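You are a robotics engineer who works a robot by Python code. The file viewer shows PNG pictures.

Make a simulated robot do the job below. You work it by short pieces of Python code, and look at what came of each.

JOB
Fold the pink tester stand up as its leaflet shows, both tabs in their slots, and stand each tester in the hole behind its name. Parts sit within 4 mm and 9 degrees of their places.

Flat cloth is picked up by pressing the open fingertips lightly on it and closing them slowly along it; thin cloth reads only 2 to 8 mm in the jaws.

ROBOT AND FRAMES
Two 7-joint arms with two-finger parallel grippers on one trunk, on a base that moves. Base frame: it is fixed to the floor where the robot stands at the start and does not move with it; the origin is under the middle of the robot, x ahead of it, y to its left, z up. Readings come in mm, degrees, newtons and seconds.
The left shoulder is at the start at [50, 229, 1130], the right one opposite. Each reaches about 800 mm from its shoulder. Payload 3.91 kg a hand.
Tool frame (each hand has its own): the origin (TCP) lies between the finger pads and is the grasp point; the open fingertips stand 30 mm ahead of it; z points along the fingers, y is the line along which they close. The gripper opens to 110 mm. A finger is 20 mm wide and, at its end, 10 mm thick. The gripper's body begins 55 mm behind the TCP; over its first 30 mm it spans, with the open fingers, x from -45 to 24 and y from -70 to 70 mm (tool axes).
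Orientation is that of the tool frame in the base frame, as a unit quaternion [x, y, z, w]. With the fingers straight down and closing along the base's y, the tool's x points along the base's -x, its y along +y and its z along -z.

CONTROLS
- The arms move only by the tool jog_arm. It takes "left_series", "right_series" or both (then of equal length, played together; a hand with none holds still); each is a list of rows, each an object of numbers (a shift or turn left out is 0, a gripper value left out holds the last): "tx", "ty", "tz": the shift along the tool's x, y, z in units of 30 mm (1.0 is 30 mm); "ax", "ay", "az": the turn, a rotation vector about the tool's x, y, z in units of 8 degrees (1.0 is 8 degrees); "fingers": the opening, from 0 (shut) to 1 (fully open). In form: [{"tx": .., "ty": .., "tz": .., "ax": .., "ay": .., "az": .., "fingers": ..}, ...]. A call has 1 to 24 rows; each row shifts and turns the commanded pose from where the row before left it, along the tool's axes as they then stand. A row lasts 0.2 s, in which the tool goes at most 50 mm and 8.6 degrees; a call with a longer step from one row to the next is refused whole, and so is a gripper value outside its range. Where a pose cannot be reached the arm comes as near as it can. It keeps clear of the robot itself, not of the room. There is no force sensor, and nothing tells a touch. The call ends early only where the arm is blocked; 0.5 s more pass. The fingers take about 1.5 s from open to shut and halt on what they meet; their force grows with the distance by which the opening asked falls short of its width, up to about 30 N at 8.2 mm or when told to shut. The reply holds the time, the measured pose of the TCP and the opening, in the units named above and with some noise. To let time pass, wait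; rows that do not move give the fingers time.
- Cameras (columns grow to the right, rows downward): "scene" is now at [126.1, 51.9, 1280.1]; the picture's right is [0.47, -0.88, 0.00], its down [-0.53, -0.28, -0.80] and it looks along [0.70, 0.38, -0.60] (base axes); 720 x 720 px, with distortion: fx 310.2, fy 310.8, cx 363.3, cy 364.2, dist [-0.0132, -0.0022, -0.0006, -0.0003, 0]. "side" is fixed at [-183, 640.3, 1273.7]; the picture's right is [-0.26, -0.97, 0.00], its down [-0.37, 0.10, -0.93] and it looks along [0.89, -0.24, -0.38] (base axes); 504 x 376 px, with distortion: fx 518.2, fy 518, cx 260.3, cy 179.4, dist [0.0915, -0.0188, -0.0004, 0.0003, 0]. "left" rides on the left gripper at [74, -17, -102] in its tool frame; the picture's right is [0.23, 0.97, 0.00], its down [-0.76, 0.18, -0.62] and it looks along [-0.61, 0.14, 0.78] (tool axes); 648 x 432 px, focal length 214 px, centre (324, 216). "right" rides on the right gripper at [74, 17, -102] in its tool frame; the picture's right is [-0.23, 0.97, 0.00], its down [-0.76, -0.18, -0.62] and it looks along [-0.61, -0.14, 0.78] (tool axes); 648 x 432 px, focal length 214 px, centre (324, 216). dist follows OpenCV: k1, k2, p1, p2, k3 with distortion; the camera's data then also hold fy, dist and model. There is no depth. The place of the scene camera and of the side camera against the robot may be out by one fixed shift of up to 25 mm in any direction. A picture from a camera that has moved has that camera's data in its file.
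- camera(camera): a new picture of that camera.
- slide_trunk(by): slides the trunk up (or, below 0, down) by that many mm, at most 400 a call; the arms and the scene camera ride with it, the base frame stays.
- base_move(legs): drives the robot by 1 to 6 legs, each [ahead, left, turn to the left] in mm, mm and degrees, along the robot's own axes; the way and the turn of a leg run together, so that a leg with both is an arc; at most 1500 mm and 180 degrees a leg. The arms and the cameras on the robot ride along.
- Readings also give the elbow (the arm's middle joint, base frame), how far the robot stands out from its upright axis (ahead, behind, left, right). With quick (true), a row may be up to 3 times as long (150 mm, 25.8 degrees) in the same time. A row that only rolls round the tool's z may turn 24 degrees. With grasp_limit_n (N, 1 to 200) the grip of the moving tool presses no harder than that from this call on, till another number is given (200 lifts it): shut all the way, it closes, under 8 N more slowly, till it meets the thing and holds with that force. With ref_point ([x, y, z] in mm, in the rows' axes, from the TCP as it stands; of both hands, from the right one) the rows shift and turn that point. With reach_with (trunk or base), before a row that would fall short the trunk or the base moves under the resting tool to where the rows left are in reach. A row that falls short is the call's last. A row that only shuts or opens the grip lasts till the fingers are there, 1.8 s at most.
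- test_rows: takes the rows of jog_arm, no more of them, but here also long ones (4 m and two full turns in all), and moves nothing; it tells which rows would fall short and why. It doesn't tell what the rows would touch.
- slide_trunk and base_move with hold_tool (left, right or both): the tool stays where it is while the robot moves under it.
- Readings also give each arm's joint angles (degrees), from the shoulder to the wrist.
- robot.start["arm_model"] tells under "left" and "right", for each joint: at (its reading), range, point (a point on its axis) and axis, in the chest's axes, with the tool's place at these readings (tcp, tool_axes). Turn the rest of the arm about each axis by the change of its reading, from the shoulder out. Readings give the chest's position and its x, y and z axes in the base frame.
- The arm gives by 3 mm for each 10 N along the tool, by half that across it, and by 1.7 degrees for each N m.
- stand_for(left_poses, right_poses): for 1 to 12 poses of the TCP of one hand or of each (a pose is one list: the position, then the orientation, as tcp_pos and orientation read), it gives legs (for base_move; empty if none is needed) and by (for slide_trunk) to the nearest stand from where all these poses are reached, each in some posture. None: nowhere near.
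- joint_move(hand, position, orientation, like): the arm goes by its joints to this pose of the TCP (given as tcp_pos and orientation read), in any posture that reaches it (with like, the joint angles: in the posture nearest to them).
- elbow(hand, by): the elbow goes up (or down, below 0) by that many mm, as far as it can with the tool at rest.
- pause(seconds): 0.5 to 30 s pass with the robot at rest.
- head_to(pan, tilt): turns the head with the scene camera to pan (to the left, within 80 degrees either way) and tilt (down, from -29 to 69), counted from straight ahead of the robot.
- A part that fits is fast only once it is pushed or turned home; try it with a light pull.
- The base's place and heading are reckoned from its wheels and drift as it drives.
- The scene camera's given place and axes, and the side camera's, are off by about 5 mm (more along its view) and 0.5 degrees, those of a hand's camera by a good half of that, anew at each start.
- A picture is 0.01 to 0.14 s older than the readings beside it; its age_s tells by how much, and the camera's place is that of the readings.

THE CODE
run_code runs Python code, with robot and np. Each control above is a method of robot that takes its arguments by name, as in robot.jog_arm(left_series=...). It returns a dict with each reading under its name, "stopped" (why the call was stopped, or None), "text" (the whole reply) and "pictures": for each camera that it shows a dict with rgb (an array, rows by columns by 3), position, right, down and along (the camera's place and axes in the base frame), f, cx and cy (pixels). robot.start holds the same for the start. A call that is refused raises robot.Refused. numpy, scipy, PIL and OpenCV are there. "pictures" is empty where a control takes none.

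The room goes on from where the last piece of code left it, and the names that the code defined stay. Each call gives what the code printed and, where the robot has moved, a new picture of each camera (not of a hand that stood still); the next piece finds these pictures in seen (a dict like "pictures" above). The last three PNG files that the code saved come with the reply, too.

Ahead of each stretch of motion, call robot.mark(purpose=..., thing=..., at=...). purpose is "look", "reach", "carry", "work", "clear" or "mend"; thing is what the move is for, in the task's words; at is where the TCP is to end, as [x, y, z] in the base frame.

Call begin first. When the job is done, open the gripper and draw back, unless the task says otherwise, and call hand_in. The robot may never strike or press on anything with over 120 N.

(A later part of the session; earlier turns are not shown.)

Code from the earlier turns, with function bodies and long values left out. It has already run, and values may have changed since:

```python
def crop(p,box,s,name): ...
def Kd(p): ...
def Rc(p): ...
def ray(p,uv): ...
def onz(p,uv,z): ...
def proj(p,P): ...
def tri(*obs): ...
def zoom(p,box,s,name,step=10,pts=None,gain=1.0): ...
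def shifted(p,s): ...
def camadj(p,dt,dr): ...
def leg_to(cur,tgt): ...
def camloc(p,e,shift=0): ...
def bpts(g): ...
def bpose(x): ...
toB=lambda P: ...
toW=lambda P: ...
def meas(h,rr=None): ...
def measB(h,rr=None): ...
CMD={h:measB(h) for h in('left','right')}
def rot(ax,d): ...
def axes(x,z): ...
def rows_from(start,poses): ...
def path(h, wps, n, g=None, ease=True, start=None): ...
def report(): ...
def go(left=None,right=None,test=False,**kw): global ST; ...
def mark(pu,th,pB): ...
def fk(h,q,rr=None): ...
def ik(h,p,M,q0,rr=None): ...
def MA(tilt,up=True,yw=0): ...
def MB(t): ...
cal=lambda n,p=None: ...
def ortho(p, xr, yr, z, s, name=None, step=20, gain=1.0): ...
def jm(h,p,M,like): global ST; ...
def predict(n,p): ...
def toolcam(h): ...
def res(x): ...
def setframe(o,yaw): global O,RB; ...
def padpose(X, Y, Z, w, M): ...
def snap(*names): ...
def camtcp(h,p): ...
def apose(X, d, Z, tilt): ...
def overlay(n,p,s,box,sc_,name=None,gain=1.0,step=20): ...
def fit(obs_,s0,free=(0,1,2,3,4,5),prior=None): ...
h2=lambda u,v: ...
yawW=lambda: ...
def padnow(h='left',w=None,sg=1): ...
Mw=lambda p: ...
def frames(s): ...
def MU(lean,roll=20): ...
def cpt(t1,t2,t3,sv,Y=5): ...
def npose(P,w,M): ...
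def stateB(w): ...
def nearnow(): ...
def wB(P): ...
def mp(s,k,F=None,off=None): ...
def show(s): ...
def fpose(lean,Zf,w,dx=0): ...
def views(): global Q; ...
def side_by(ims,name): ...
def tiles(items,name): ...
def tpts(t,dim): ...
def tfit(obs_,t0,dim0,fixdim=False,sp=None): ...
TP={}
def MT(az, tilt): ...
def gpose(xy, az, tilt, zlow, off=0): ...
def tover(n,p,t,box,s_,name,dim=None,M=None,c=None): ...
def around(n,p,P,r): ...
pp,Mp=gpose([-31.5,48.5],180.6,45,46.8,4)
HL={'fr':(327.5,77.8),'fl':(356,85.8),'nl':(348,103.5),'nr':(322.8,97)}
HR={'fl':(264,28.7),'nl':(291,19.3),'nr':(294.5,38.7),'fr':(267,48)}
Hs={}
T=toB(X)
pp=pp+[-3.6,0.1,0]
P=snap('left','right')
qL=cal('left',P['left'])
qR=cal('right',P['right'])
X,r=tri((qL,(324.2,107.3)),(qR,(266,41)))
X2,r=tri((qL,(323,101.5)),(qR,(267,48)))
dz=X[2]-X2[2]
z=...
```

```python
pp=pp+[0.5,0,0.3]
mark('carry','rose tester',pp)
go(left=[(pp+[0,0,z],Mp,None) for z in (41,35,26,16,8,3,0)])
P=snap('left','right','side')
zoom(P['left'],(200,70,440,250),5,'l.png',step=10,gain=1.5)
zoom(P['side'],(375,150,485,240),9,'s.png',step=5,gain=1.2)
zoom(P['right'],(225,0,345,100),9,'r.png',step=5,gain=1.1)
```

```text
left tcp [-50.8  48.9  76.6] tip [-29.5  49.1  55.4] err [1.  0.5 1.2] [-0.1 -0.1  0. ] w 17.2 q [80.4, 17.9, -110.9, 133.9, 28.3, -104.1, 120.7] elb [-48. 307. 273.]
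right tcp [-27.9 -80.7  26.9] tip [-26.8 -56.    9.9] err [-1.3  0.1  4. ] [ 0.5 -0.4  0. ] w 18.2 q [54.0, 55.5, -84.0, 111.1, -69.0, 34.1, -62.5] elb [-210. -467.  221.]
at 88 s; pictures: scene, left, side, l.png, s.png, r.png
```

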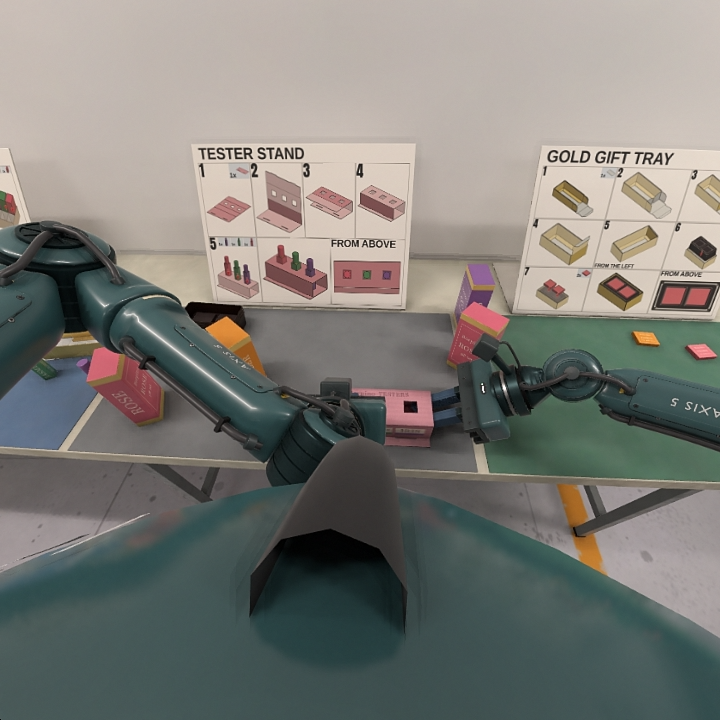

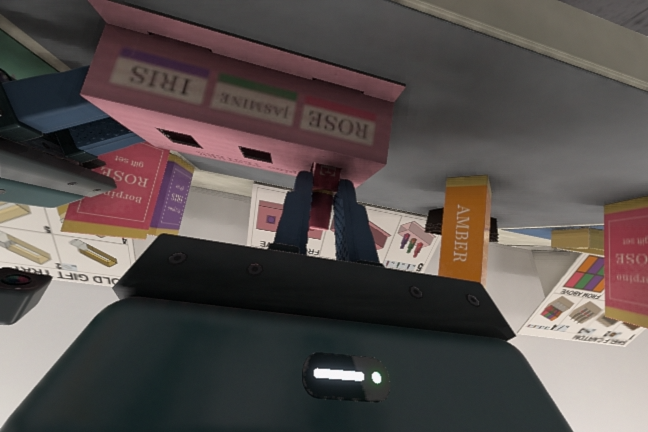

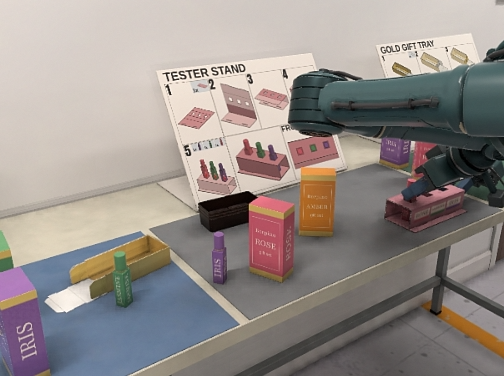

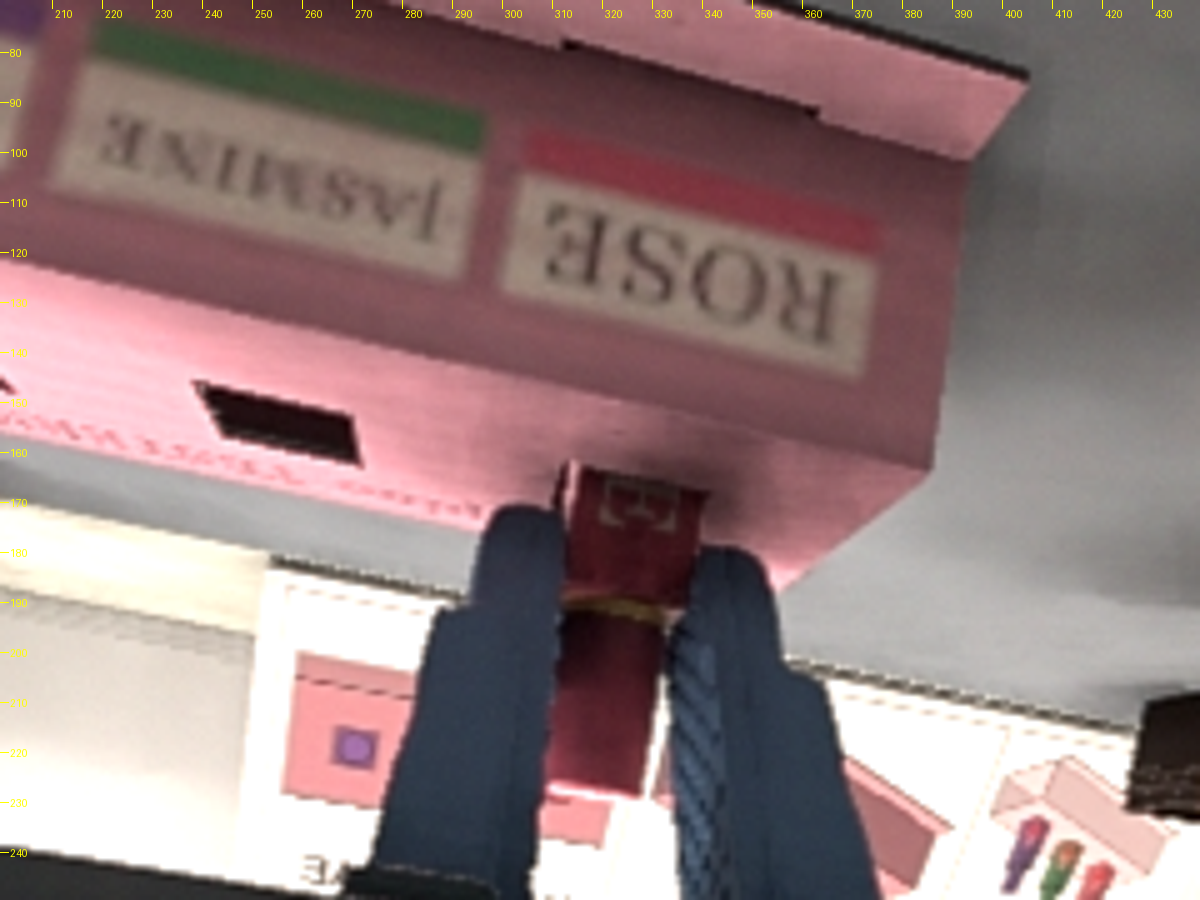

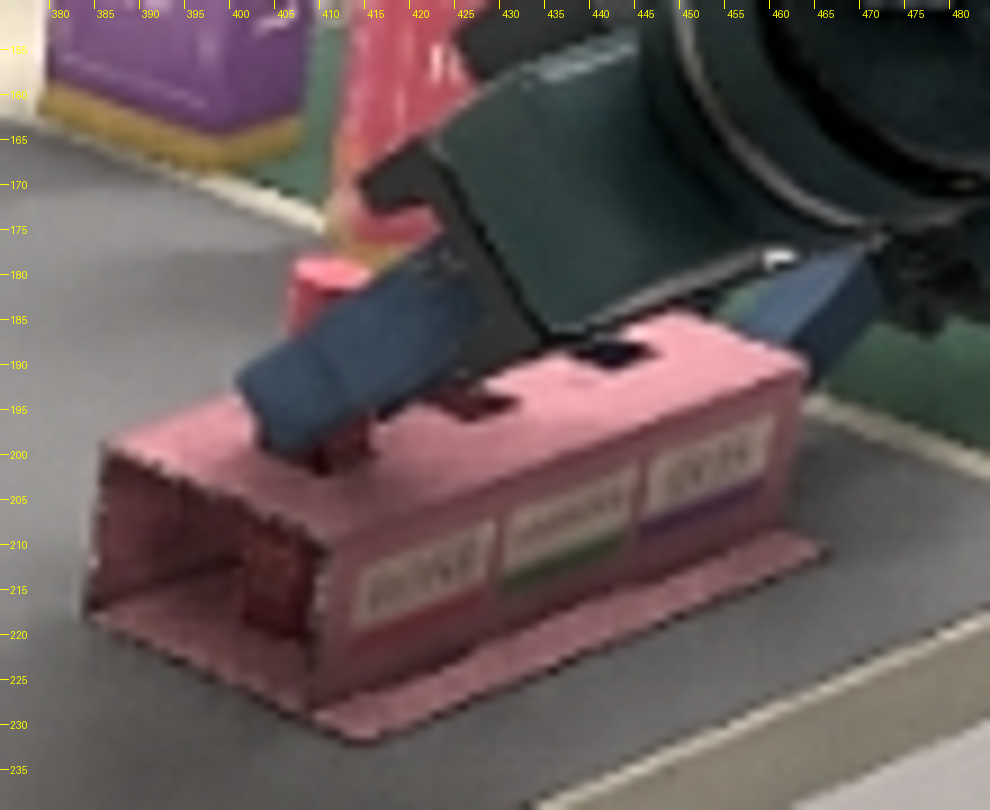

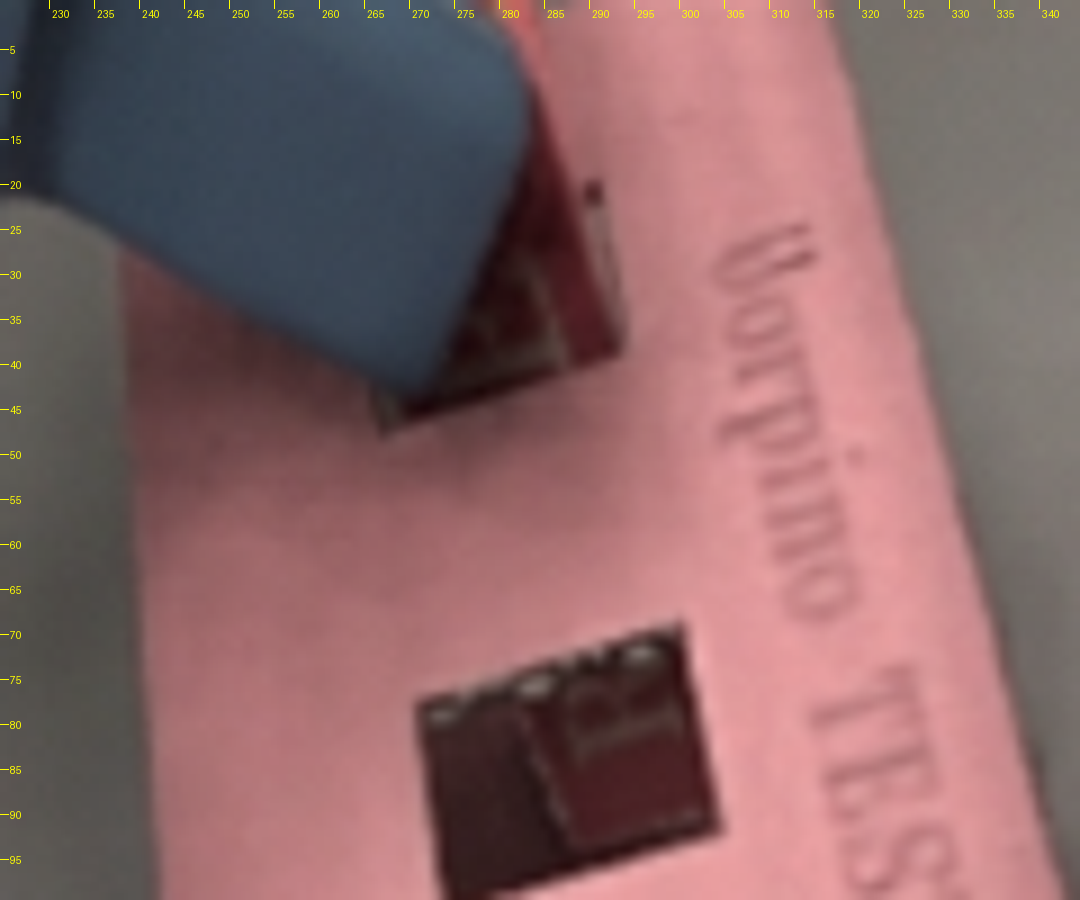

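```python
def gm(name,zlow=45.4,tilt=10): return gpose(TP[name][:2],90+TP[name][2],tilt,zlow)
pj,Mj=gm('jasmine');print(pj)
hj=pj+[0,0,55]
wps=[(pp+[2,0,50],Mp),([15,100,178],MT(172,36)),([60,260,200],MT(155,22)),([50,480,185],MT(132,12)),(hj,Mj)]
rows=path('left',wps,22,g=40)
print([r[0].round() for r in rows])
go(left=rows+[(pj+[0,0,25],Mj,None),(pj,Mj,None)],test=True)
for az in (90.6,180.6):
    p2,M2=gpose([-31.3,0.3],az,10,46.8)
    w=[(hj,Mj),([55,450,215],MT(122.8,10)),([55,240,220],MT((122.8+az)/2,10)),(p2+[0,0,110],M2),(p2,M2)]
    r2=[(np.array(a,float),b,None) for a,b in wps[:-1]]+[(hj,Mj,None),(pj,Mj,None)]+[(np.array(a,float),b,None) for a,b in w]
    go(left=r2,test=True)
```

```text
[ 27.33 608.87  76.68]
[array([-51.,  48.,  97.]), array([-50.,  48., 118.]), array([-45.,  51., 137.]), array([-26.,  63., 155.]), array([  1.,  84., 171.]), array([ 19., 106., 180.]), array([ 32., 134., 187.]), array([ 44., 169., 193.]), array([ 54., 207., 197.]), array([ 59., 246., 200.]), array([ 60., 283., 200.]), array([ 59., 320., 199.]), array([ 58., 358., 197.]), array([ 56., 395., 194.]), array([ 54., 431., 191.]), array([ 51., 465., 187.]), array([ 49., 496., 182.]), array([ 45., 524., 174.]), array([ 40., 550., 163.]), array([ 36., 572., 152.]), array([ 31., 592., 141.]), array([ 27., 609., 132.])]
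every row is in reach
every row is in reach
every row is in reach
at 88 s; pictures: scene, side
```

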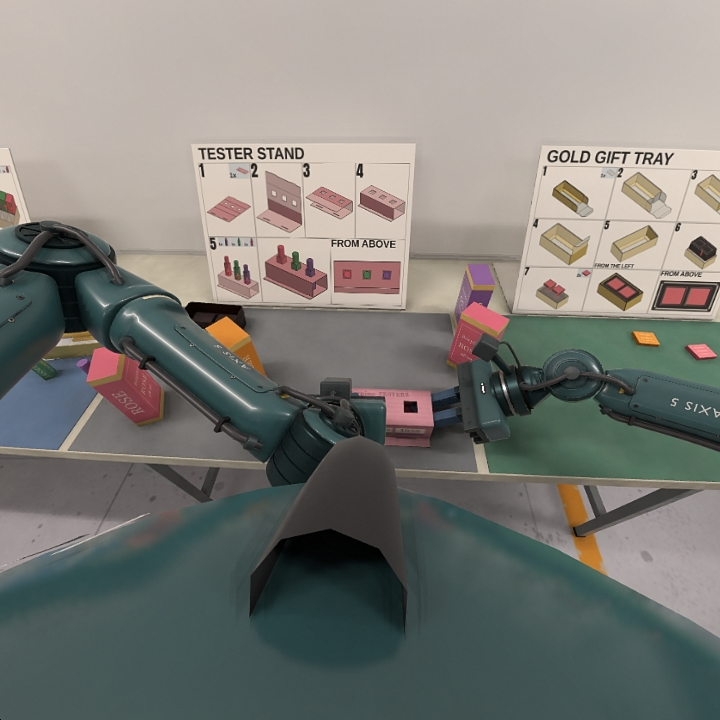

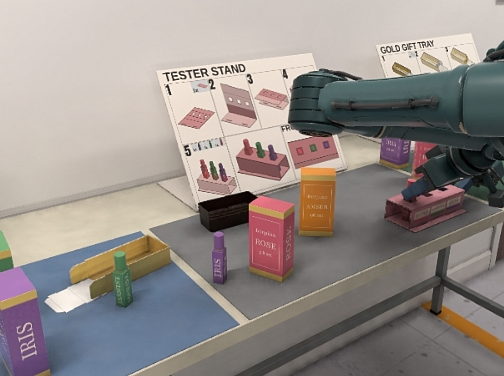

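```python
mark('clear','rose tester',pp+[2,0,50])
go(left=[(pp,Mp,36)]+path('left',[(pp+[2,0,50],Mp)],3))
mark('reach','jasmine tester',pj)
rows=path('left',wps[1:],19,g=40)
print(max(np.linalg.norm(a[0]-b[0]) for a,b in zip(rows,rows[1:])))
go(left=rows)
P=snap('left','right','scene','side')
tover('left',P['left'],TP['jasmine'],around('left',P['left'],[*TP['jasmine'][:2],40],55),9,'l.png')
zoom(P['side'],(375,150,485,240),9,'s.png',step=5,gain=1.2)
zoom(P['right'],(225,0,345,100),9,'r.png',step=5,gain=1.1)
```

```text
left tcp [-50.   48.6 124.8] tip [-28.7  48.9 103.7] err [-0.2  0.2 -0.6] [ 0.1 -0.3  0.1] w 36.0 q [86.4, 18.3, -104.7, 137.2, 37.5, -106.1, 119.7] elb [-44. 311. 307.]
right tcp [-26.9 -81.2  27. ] tip [-25.8 -56.4  10. ] err [-0.3 -0.4  4.1] [ 0.5 -0.4  0. ] w 18.2 q [53.9, 55.5, -84.0, 110.9, -69.0, 34.0, -62.6] elb [-208. -468.  222.]
41.37531984607817
left tcp [ 27.3 610.4 132.3] tip [ 30.  606.  102.7] err [0.  1.5 0.6] [-0.   0.3 -0.1] w 39.2 q [88.0, 81.9, -90.6, 65.2, 100.5, -84.9, -73.0] elb [-274.  540.  330.]
right tcp [-27.  -81.   26.9] tip [-25.9 -56.3   9.9] err [-0.3 -0.3  4. ] [ 0.5 -0.4  0. ] w 18.2 q [53.6, 55.3, -84.1, 110.7, -68.9, 33.9, -63.0] elb [-211. -466.  219.]
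at 94 s; pictures: scene, left, side, l.png, s.png, r.png
```

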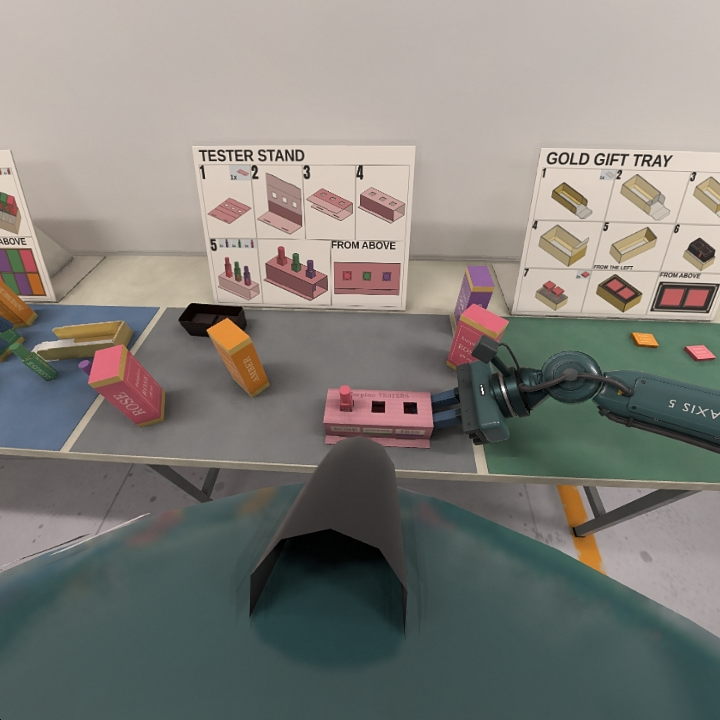

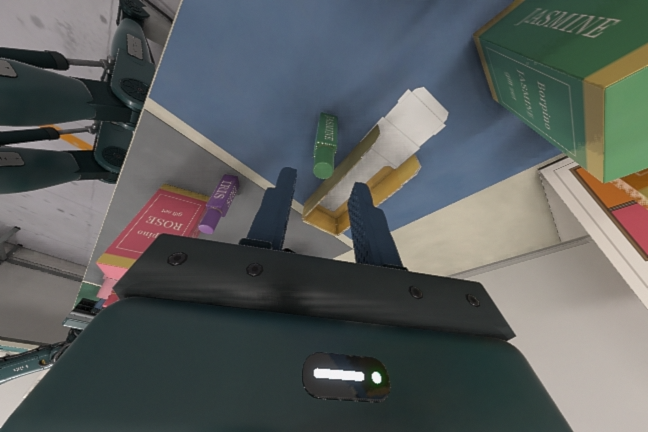

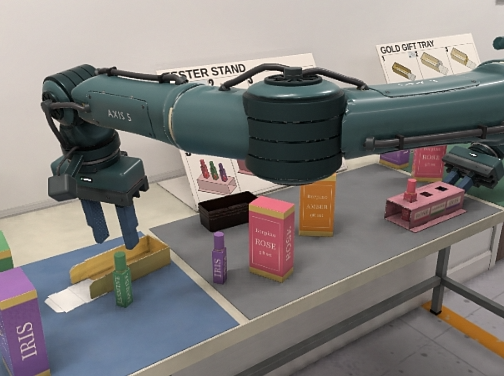

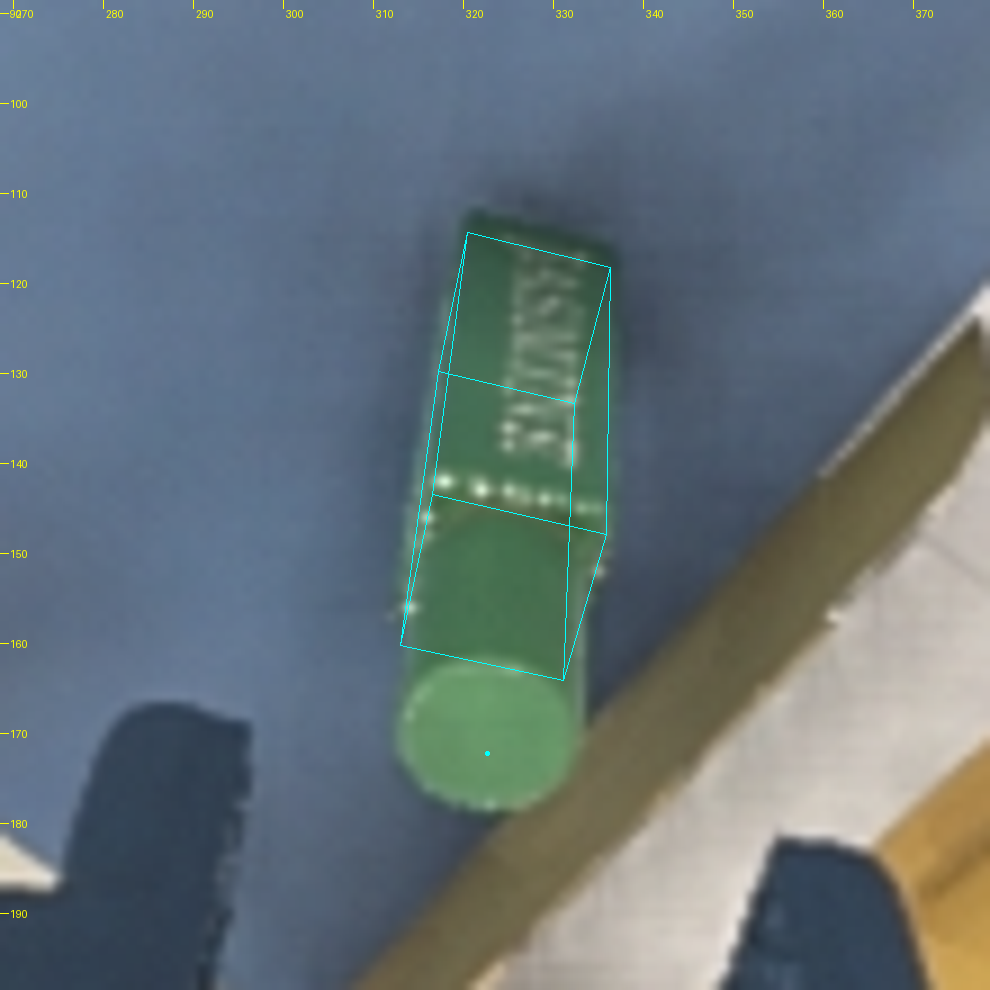

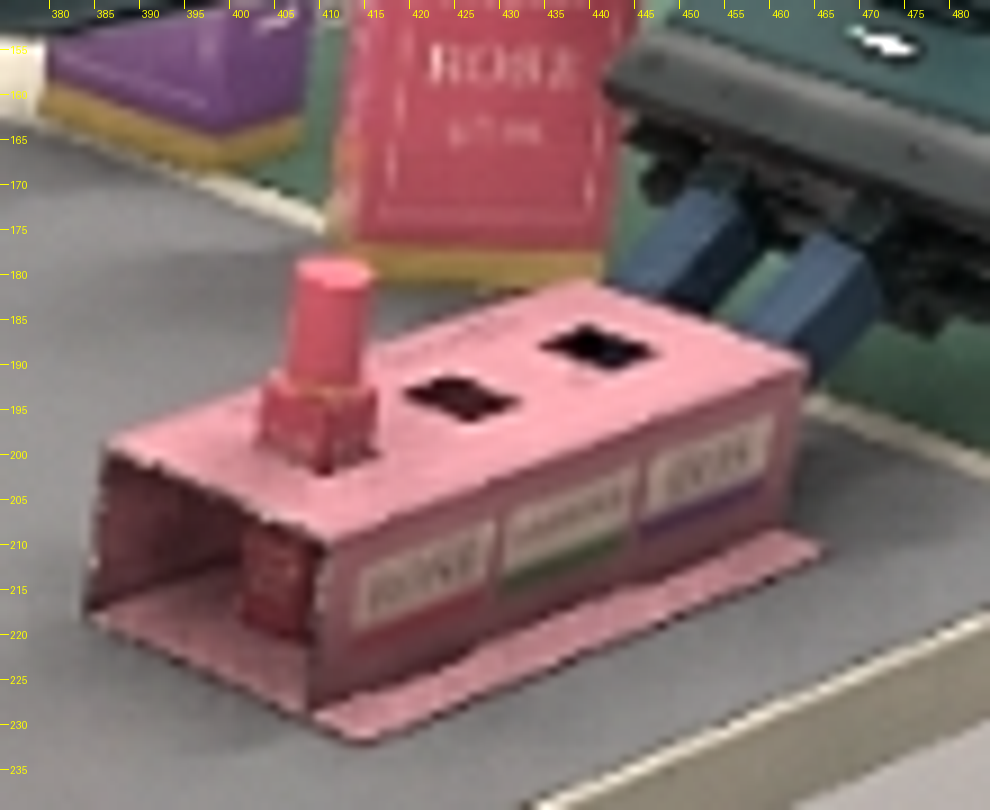

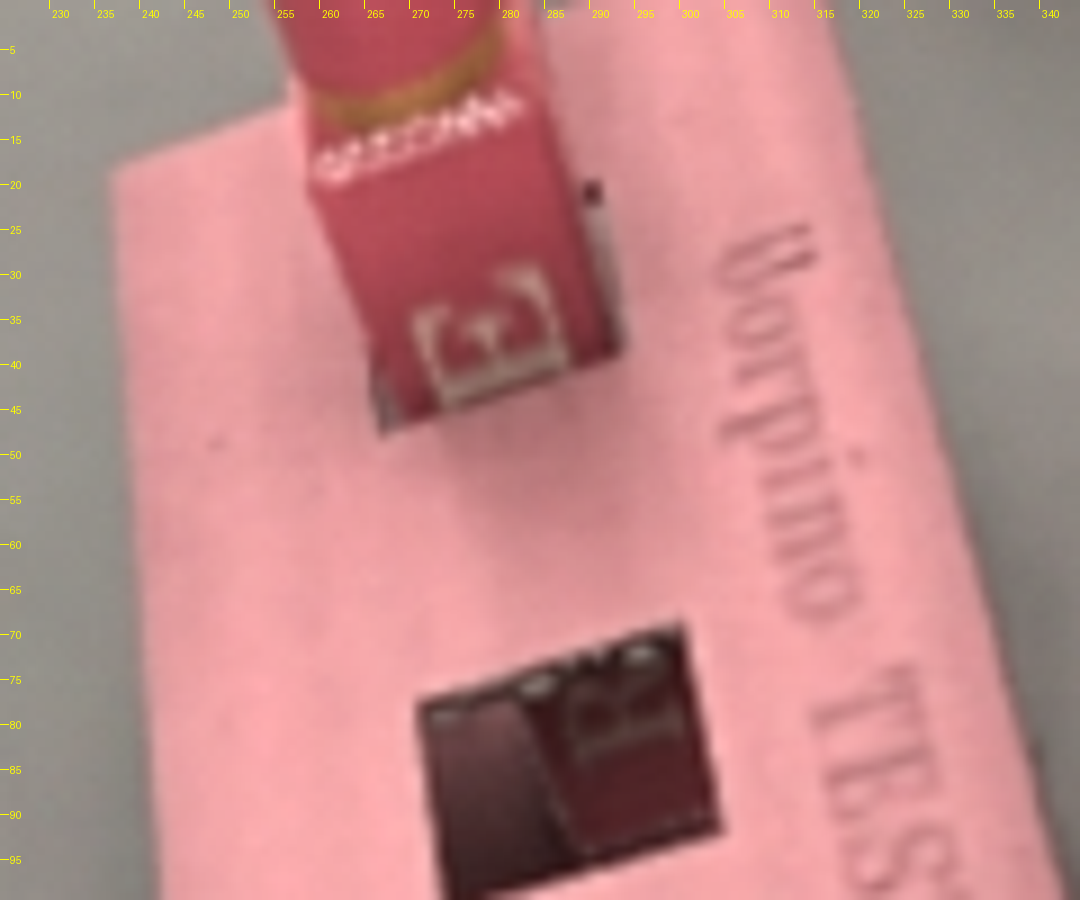

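```python
def campos_err(h,pic):
    # picture's camera place vs. the one that the commanded pose would give
    p,M=CMD[h];c=np.array([74,-17 if h=='left' else 17,-102.])
    return toB(np.array(pic['position'],float))-(p+M@c)
print(campos_err('left',P['left']))
tj=tfit([('left',P['left'],{'b':[(320.3,111.7),(337,115.6)],'s':[(316.3,141),(336.5,145.3)],'c':[(322.7,170)]})],TP['jasmine'][:3],np.array([17,56.8,82.4]),fixdim=True,sp=[0.2])
tover('left',P['left'],tj,around('left',P['left'],[*tj[:2],40],45),11,'l.png',dim=tj[3:6])
tover('left',P['left'],TP['iris'],around('left',P['left'],[*TP['iris'][:2],40],45),11,'i.png')
Pj=P
```

```text
[ 0.72  2.   -0.48]
tester [ 28.7 606.1  33.4  17.   56.8  82.4] cost 0.4 [ 0.  0. -0.]
at 94 s; pictures: l.png, i.png
```

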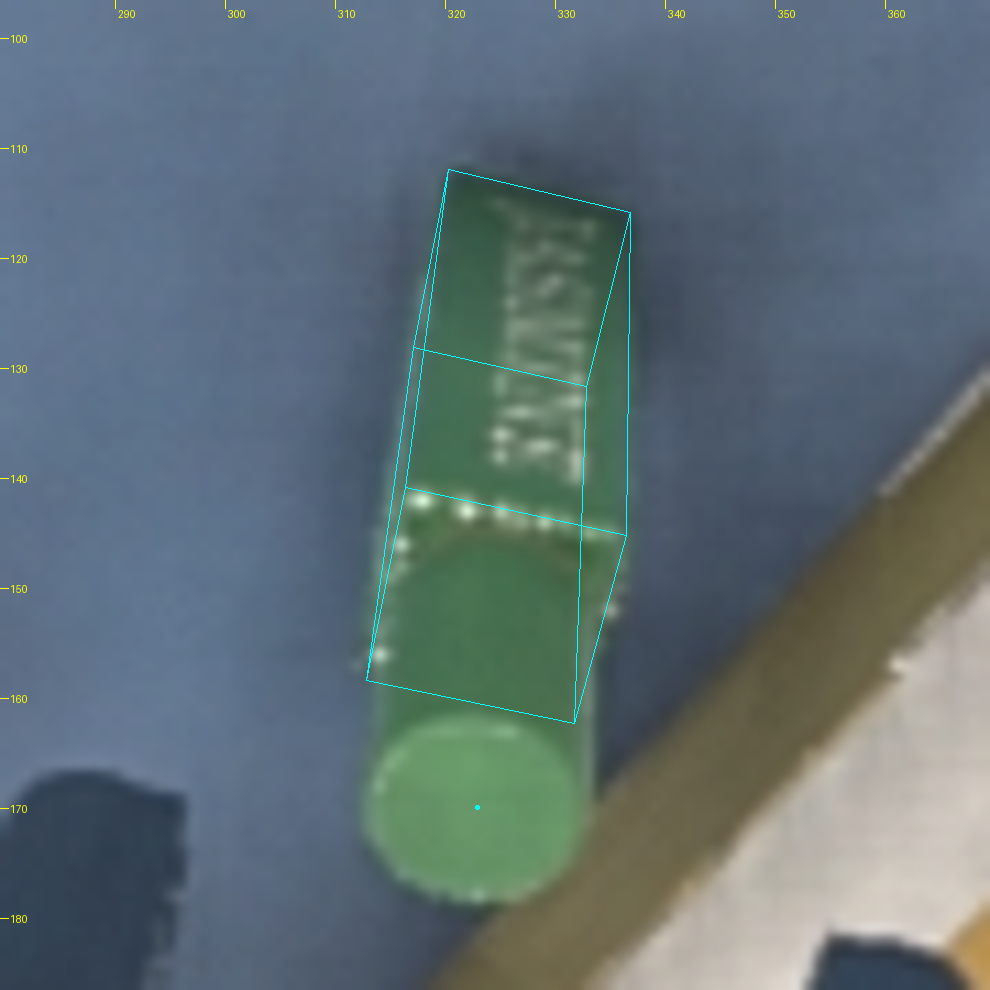

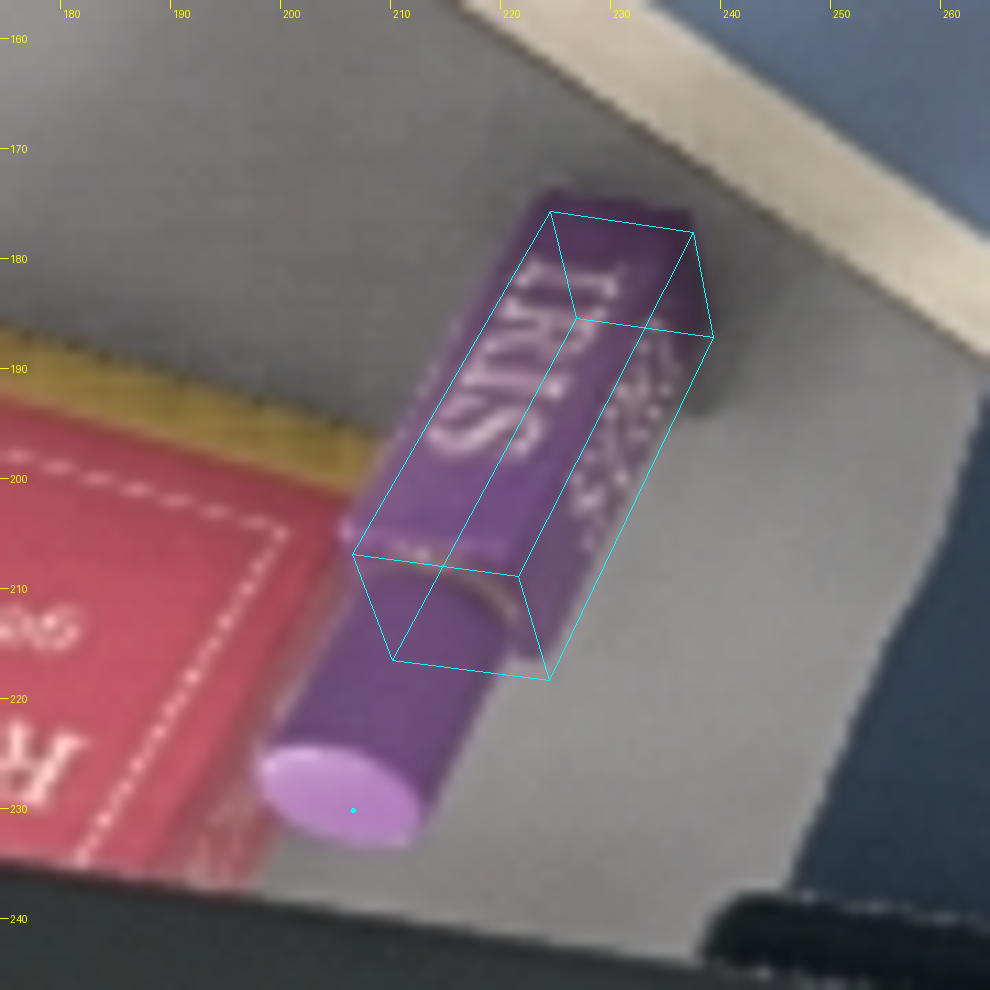

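```python
TP['jasmine'][:3]=[28.1,604.6,33.3]
pj,Mj=gm('jasmine',zlow=45.0)
mark('reach','jasmine tester',pj)
go(left=path('left',[(pj+[0,0,25],Mj),(pj,Mj)],4))
P=snap('left','side')
tover('left',P['left'],np.r_[TP['jasmine'][:3]],around('left',P['left'],[*TP['jasmine'][:2],45],65),8,'l.png')
print(campos_err('left',P['left']))
```

```text
left tcp [ 26.2 610.4  76.9] tip [ 28.9 606.   47.4] err [0.9 1.4 0.6] [-0.1  0.2  0.1] w 39.2 q [80.7, 81.0, -92.7, 64.4, 103.7, -76.0, -74.2] elb [-269.  539.  320.]
right tcp [-27.1 -81.   26.9] tip [-26.  -56.3   9.9] err [-0.4 -0.2  4. ] [ 0.5 -0.4  0. ] w 18.3 q [53.6, 55.3, -84.1, 110.7, -68.9, 33.9, -63.0] elb [-211. -466.  219.]
[0.81 0.14 0.22]
at 96 s; pictures: scene, left, side, l.png
```

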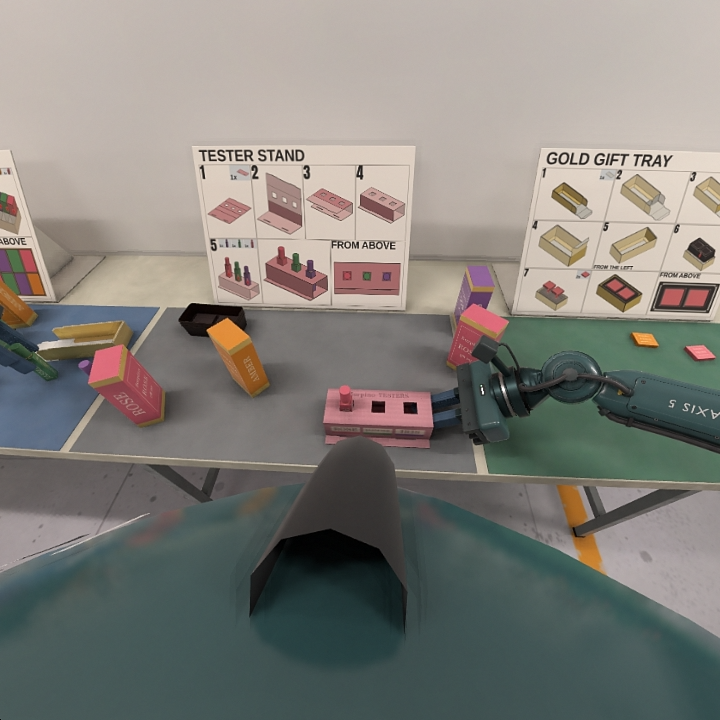

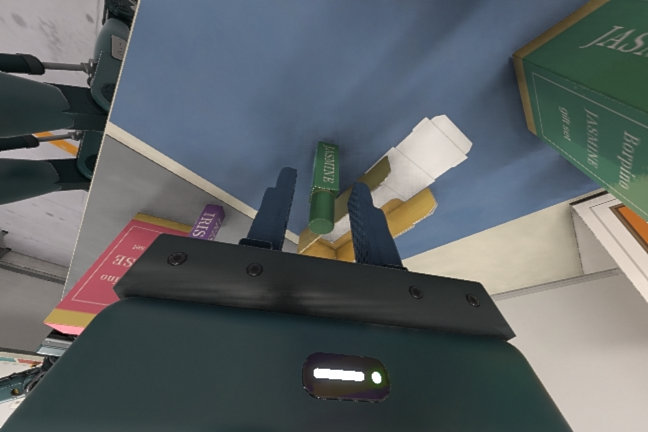

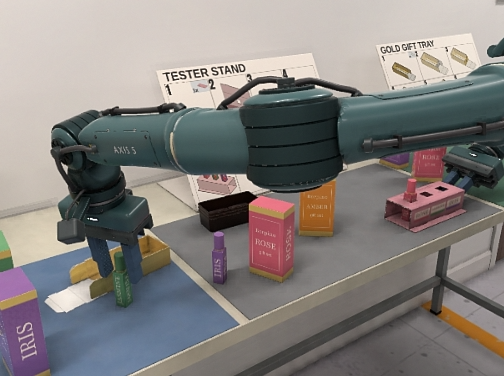

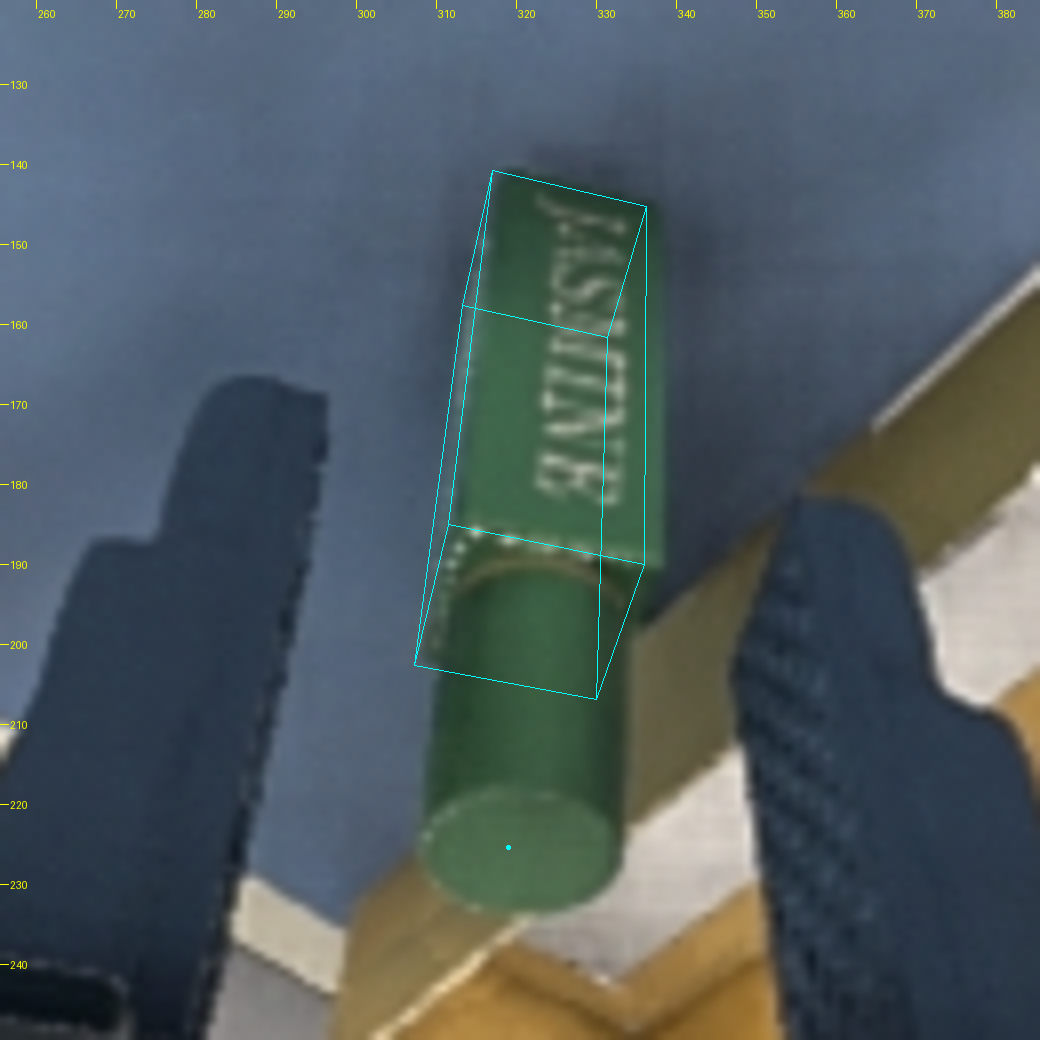

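```python
p,M=CMD['left']
go(left=[(p,M,0)],grasp_limit_n=15)
P=snap('left');Pg_j=P['left']
zoom(P['left'],(260,120,390,250),8,'l.png',gain=1.3)
p2,M2=gpose([-31.0,0.1],90.6,10,45.0+1.4);print(p2)
h2=p2+[0,0,60]
wj=[(pj+[0,0,45],Mj),([50,540,190],MT(120,10)),([60,400,220],MT(112,10)),([45,200,220],MT(100,10)),([-15,50,195],MT(92,10)),(h2,M2)]
rows=path('left',wj,22)
print([r[0].round() for r in rows],max(np.linalg.norm(a[0]-b[0]) for a,b in zip(rows,rows[1:])))
go(left=rows+[(p2+[0,0,30],M2,None),(p2,M2,None)],test=True)
```

```text
left tcp [ 26.6 610.7  77.4] tip [ 29.5 606.3  47.9] err [1.4 1.8 1.1] [-0.2 -0.   0.1] w 17.4 q [80.7, 81.0, -92.6, 64.2, 103.8, -76.0, -74.4] elb [-269.  539.  320.]
right tcp [-27. -81.  27.] tip [-25.9 -56.3  10. ] err [-0.3 -0.3  4.1] [ 0.5 -0.4  0. ] w 18.2 q [53.6, 55.3, -84.1, 110.6, -68.9, 34.0, -63.0] elb [-211. -466.  219.]
[-31.05   5.31  77.68]
[array([ 25., 609.,  98.]), array([ 25., 609., 120.]), array([ 29., 601., 143.]), array([ 38., 579., 166.]), array([ 48., 550., 186.]), array([ 53., 520., 198.]), array([ 56., 485., 208.]), array([ 59., 446., 216.]), array([ 60., 406., 220.]), array([ 59., 366., 220.]), array([ 58., 325., 220.]), array([ 54., 284., 220.]), array([ 50., 244., 220.]), array([ 46., 206., 220.]), array([ 38., 169., 219.]), array([ 23., 132., 215.]), array([  8.,  99., 209.]), array([ -6.,  71., 202.]), array([-16.,  48., 194.]), array([-22.,  30., 178.]), array([-27.,  16., 157.]), array([-31.,   5., 138.])] 41.005518807698486
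every row is in reach
at 97 s; pictures: scene, left, side, l.png
```

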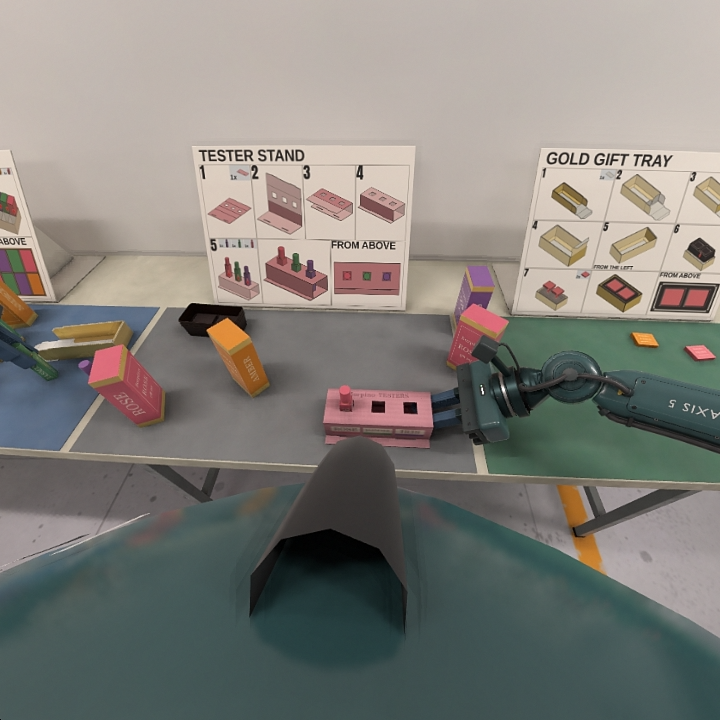

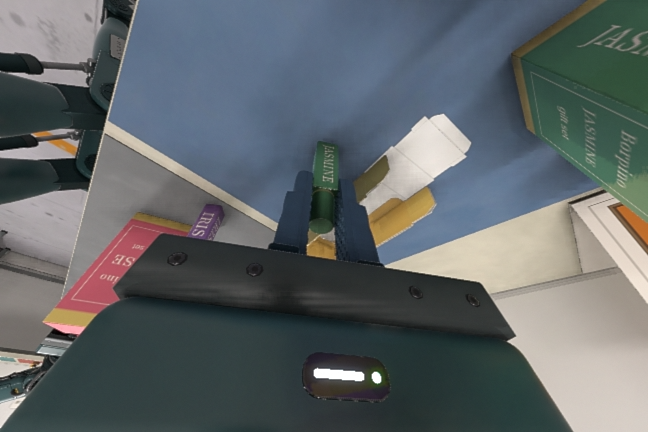

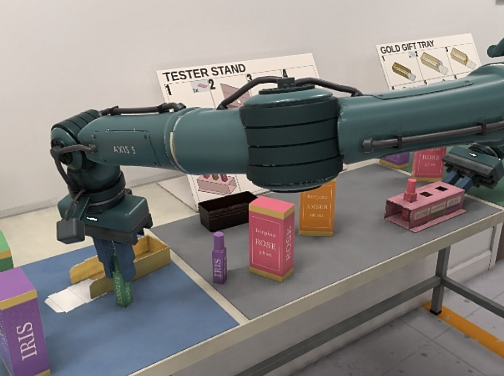

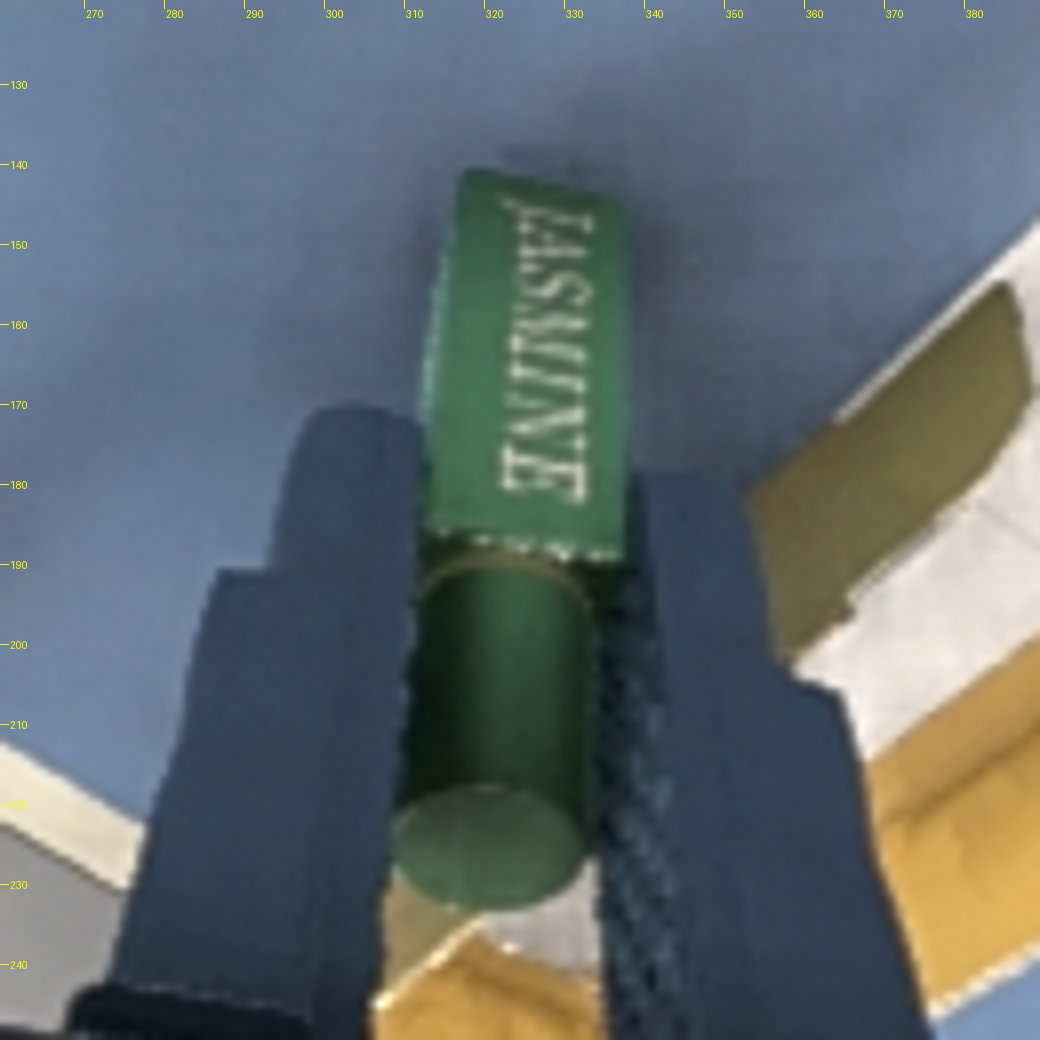

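```python
mark('carry','jasmine tester',p2)
go(left=rows)
P=snap('left','right','scene','side')
zoom(P['left'],(295,95,365,165),14,'l.png',step=5,gain=1.4)
zoom(P['right'],(245,25,325,110),12,'r.png',step=5,gain=1.1)
```

```text
left tcp [-29.3   4.8 138.7] tip [-29.2  -0.3 109.1] err [ 1.8 -0.5  1. ] [ 0.2 -0.   0.2] w 17.1 q [89.9, 23.9, -91.2, 112.3, 89.3, -79.0, 0.7] elb [-49. 338. 331.]
right tcp [-27. -81.  27.] tip [-25.9 -56.3  10. ] err [-0.3 -0.3  4.1] [ 0.5 -0.4  0. ] w 18.2 q [53.7, 55.4, -84.0, 110.8, -68.9, 34.0, -62.9] elb [-211. -466.  219.]
at 102 s; pictures: scene, left, side, l.png, r.png
```

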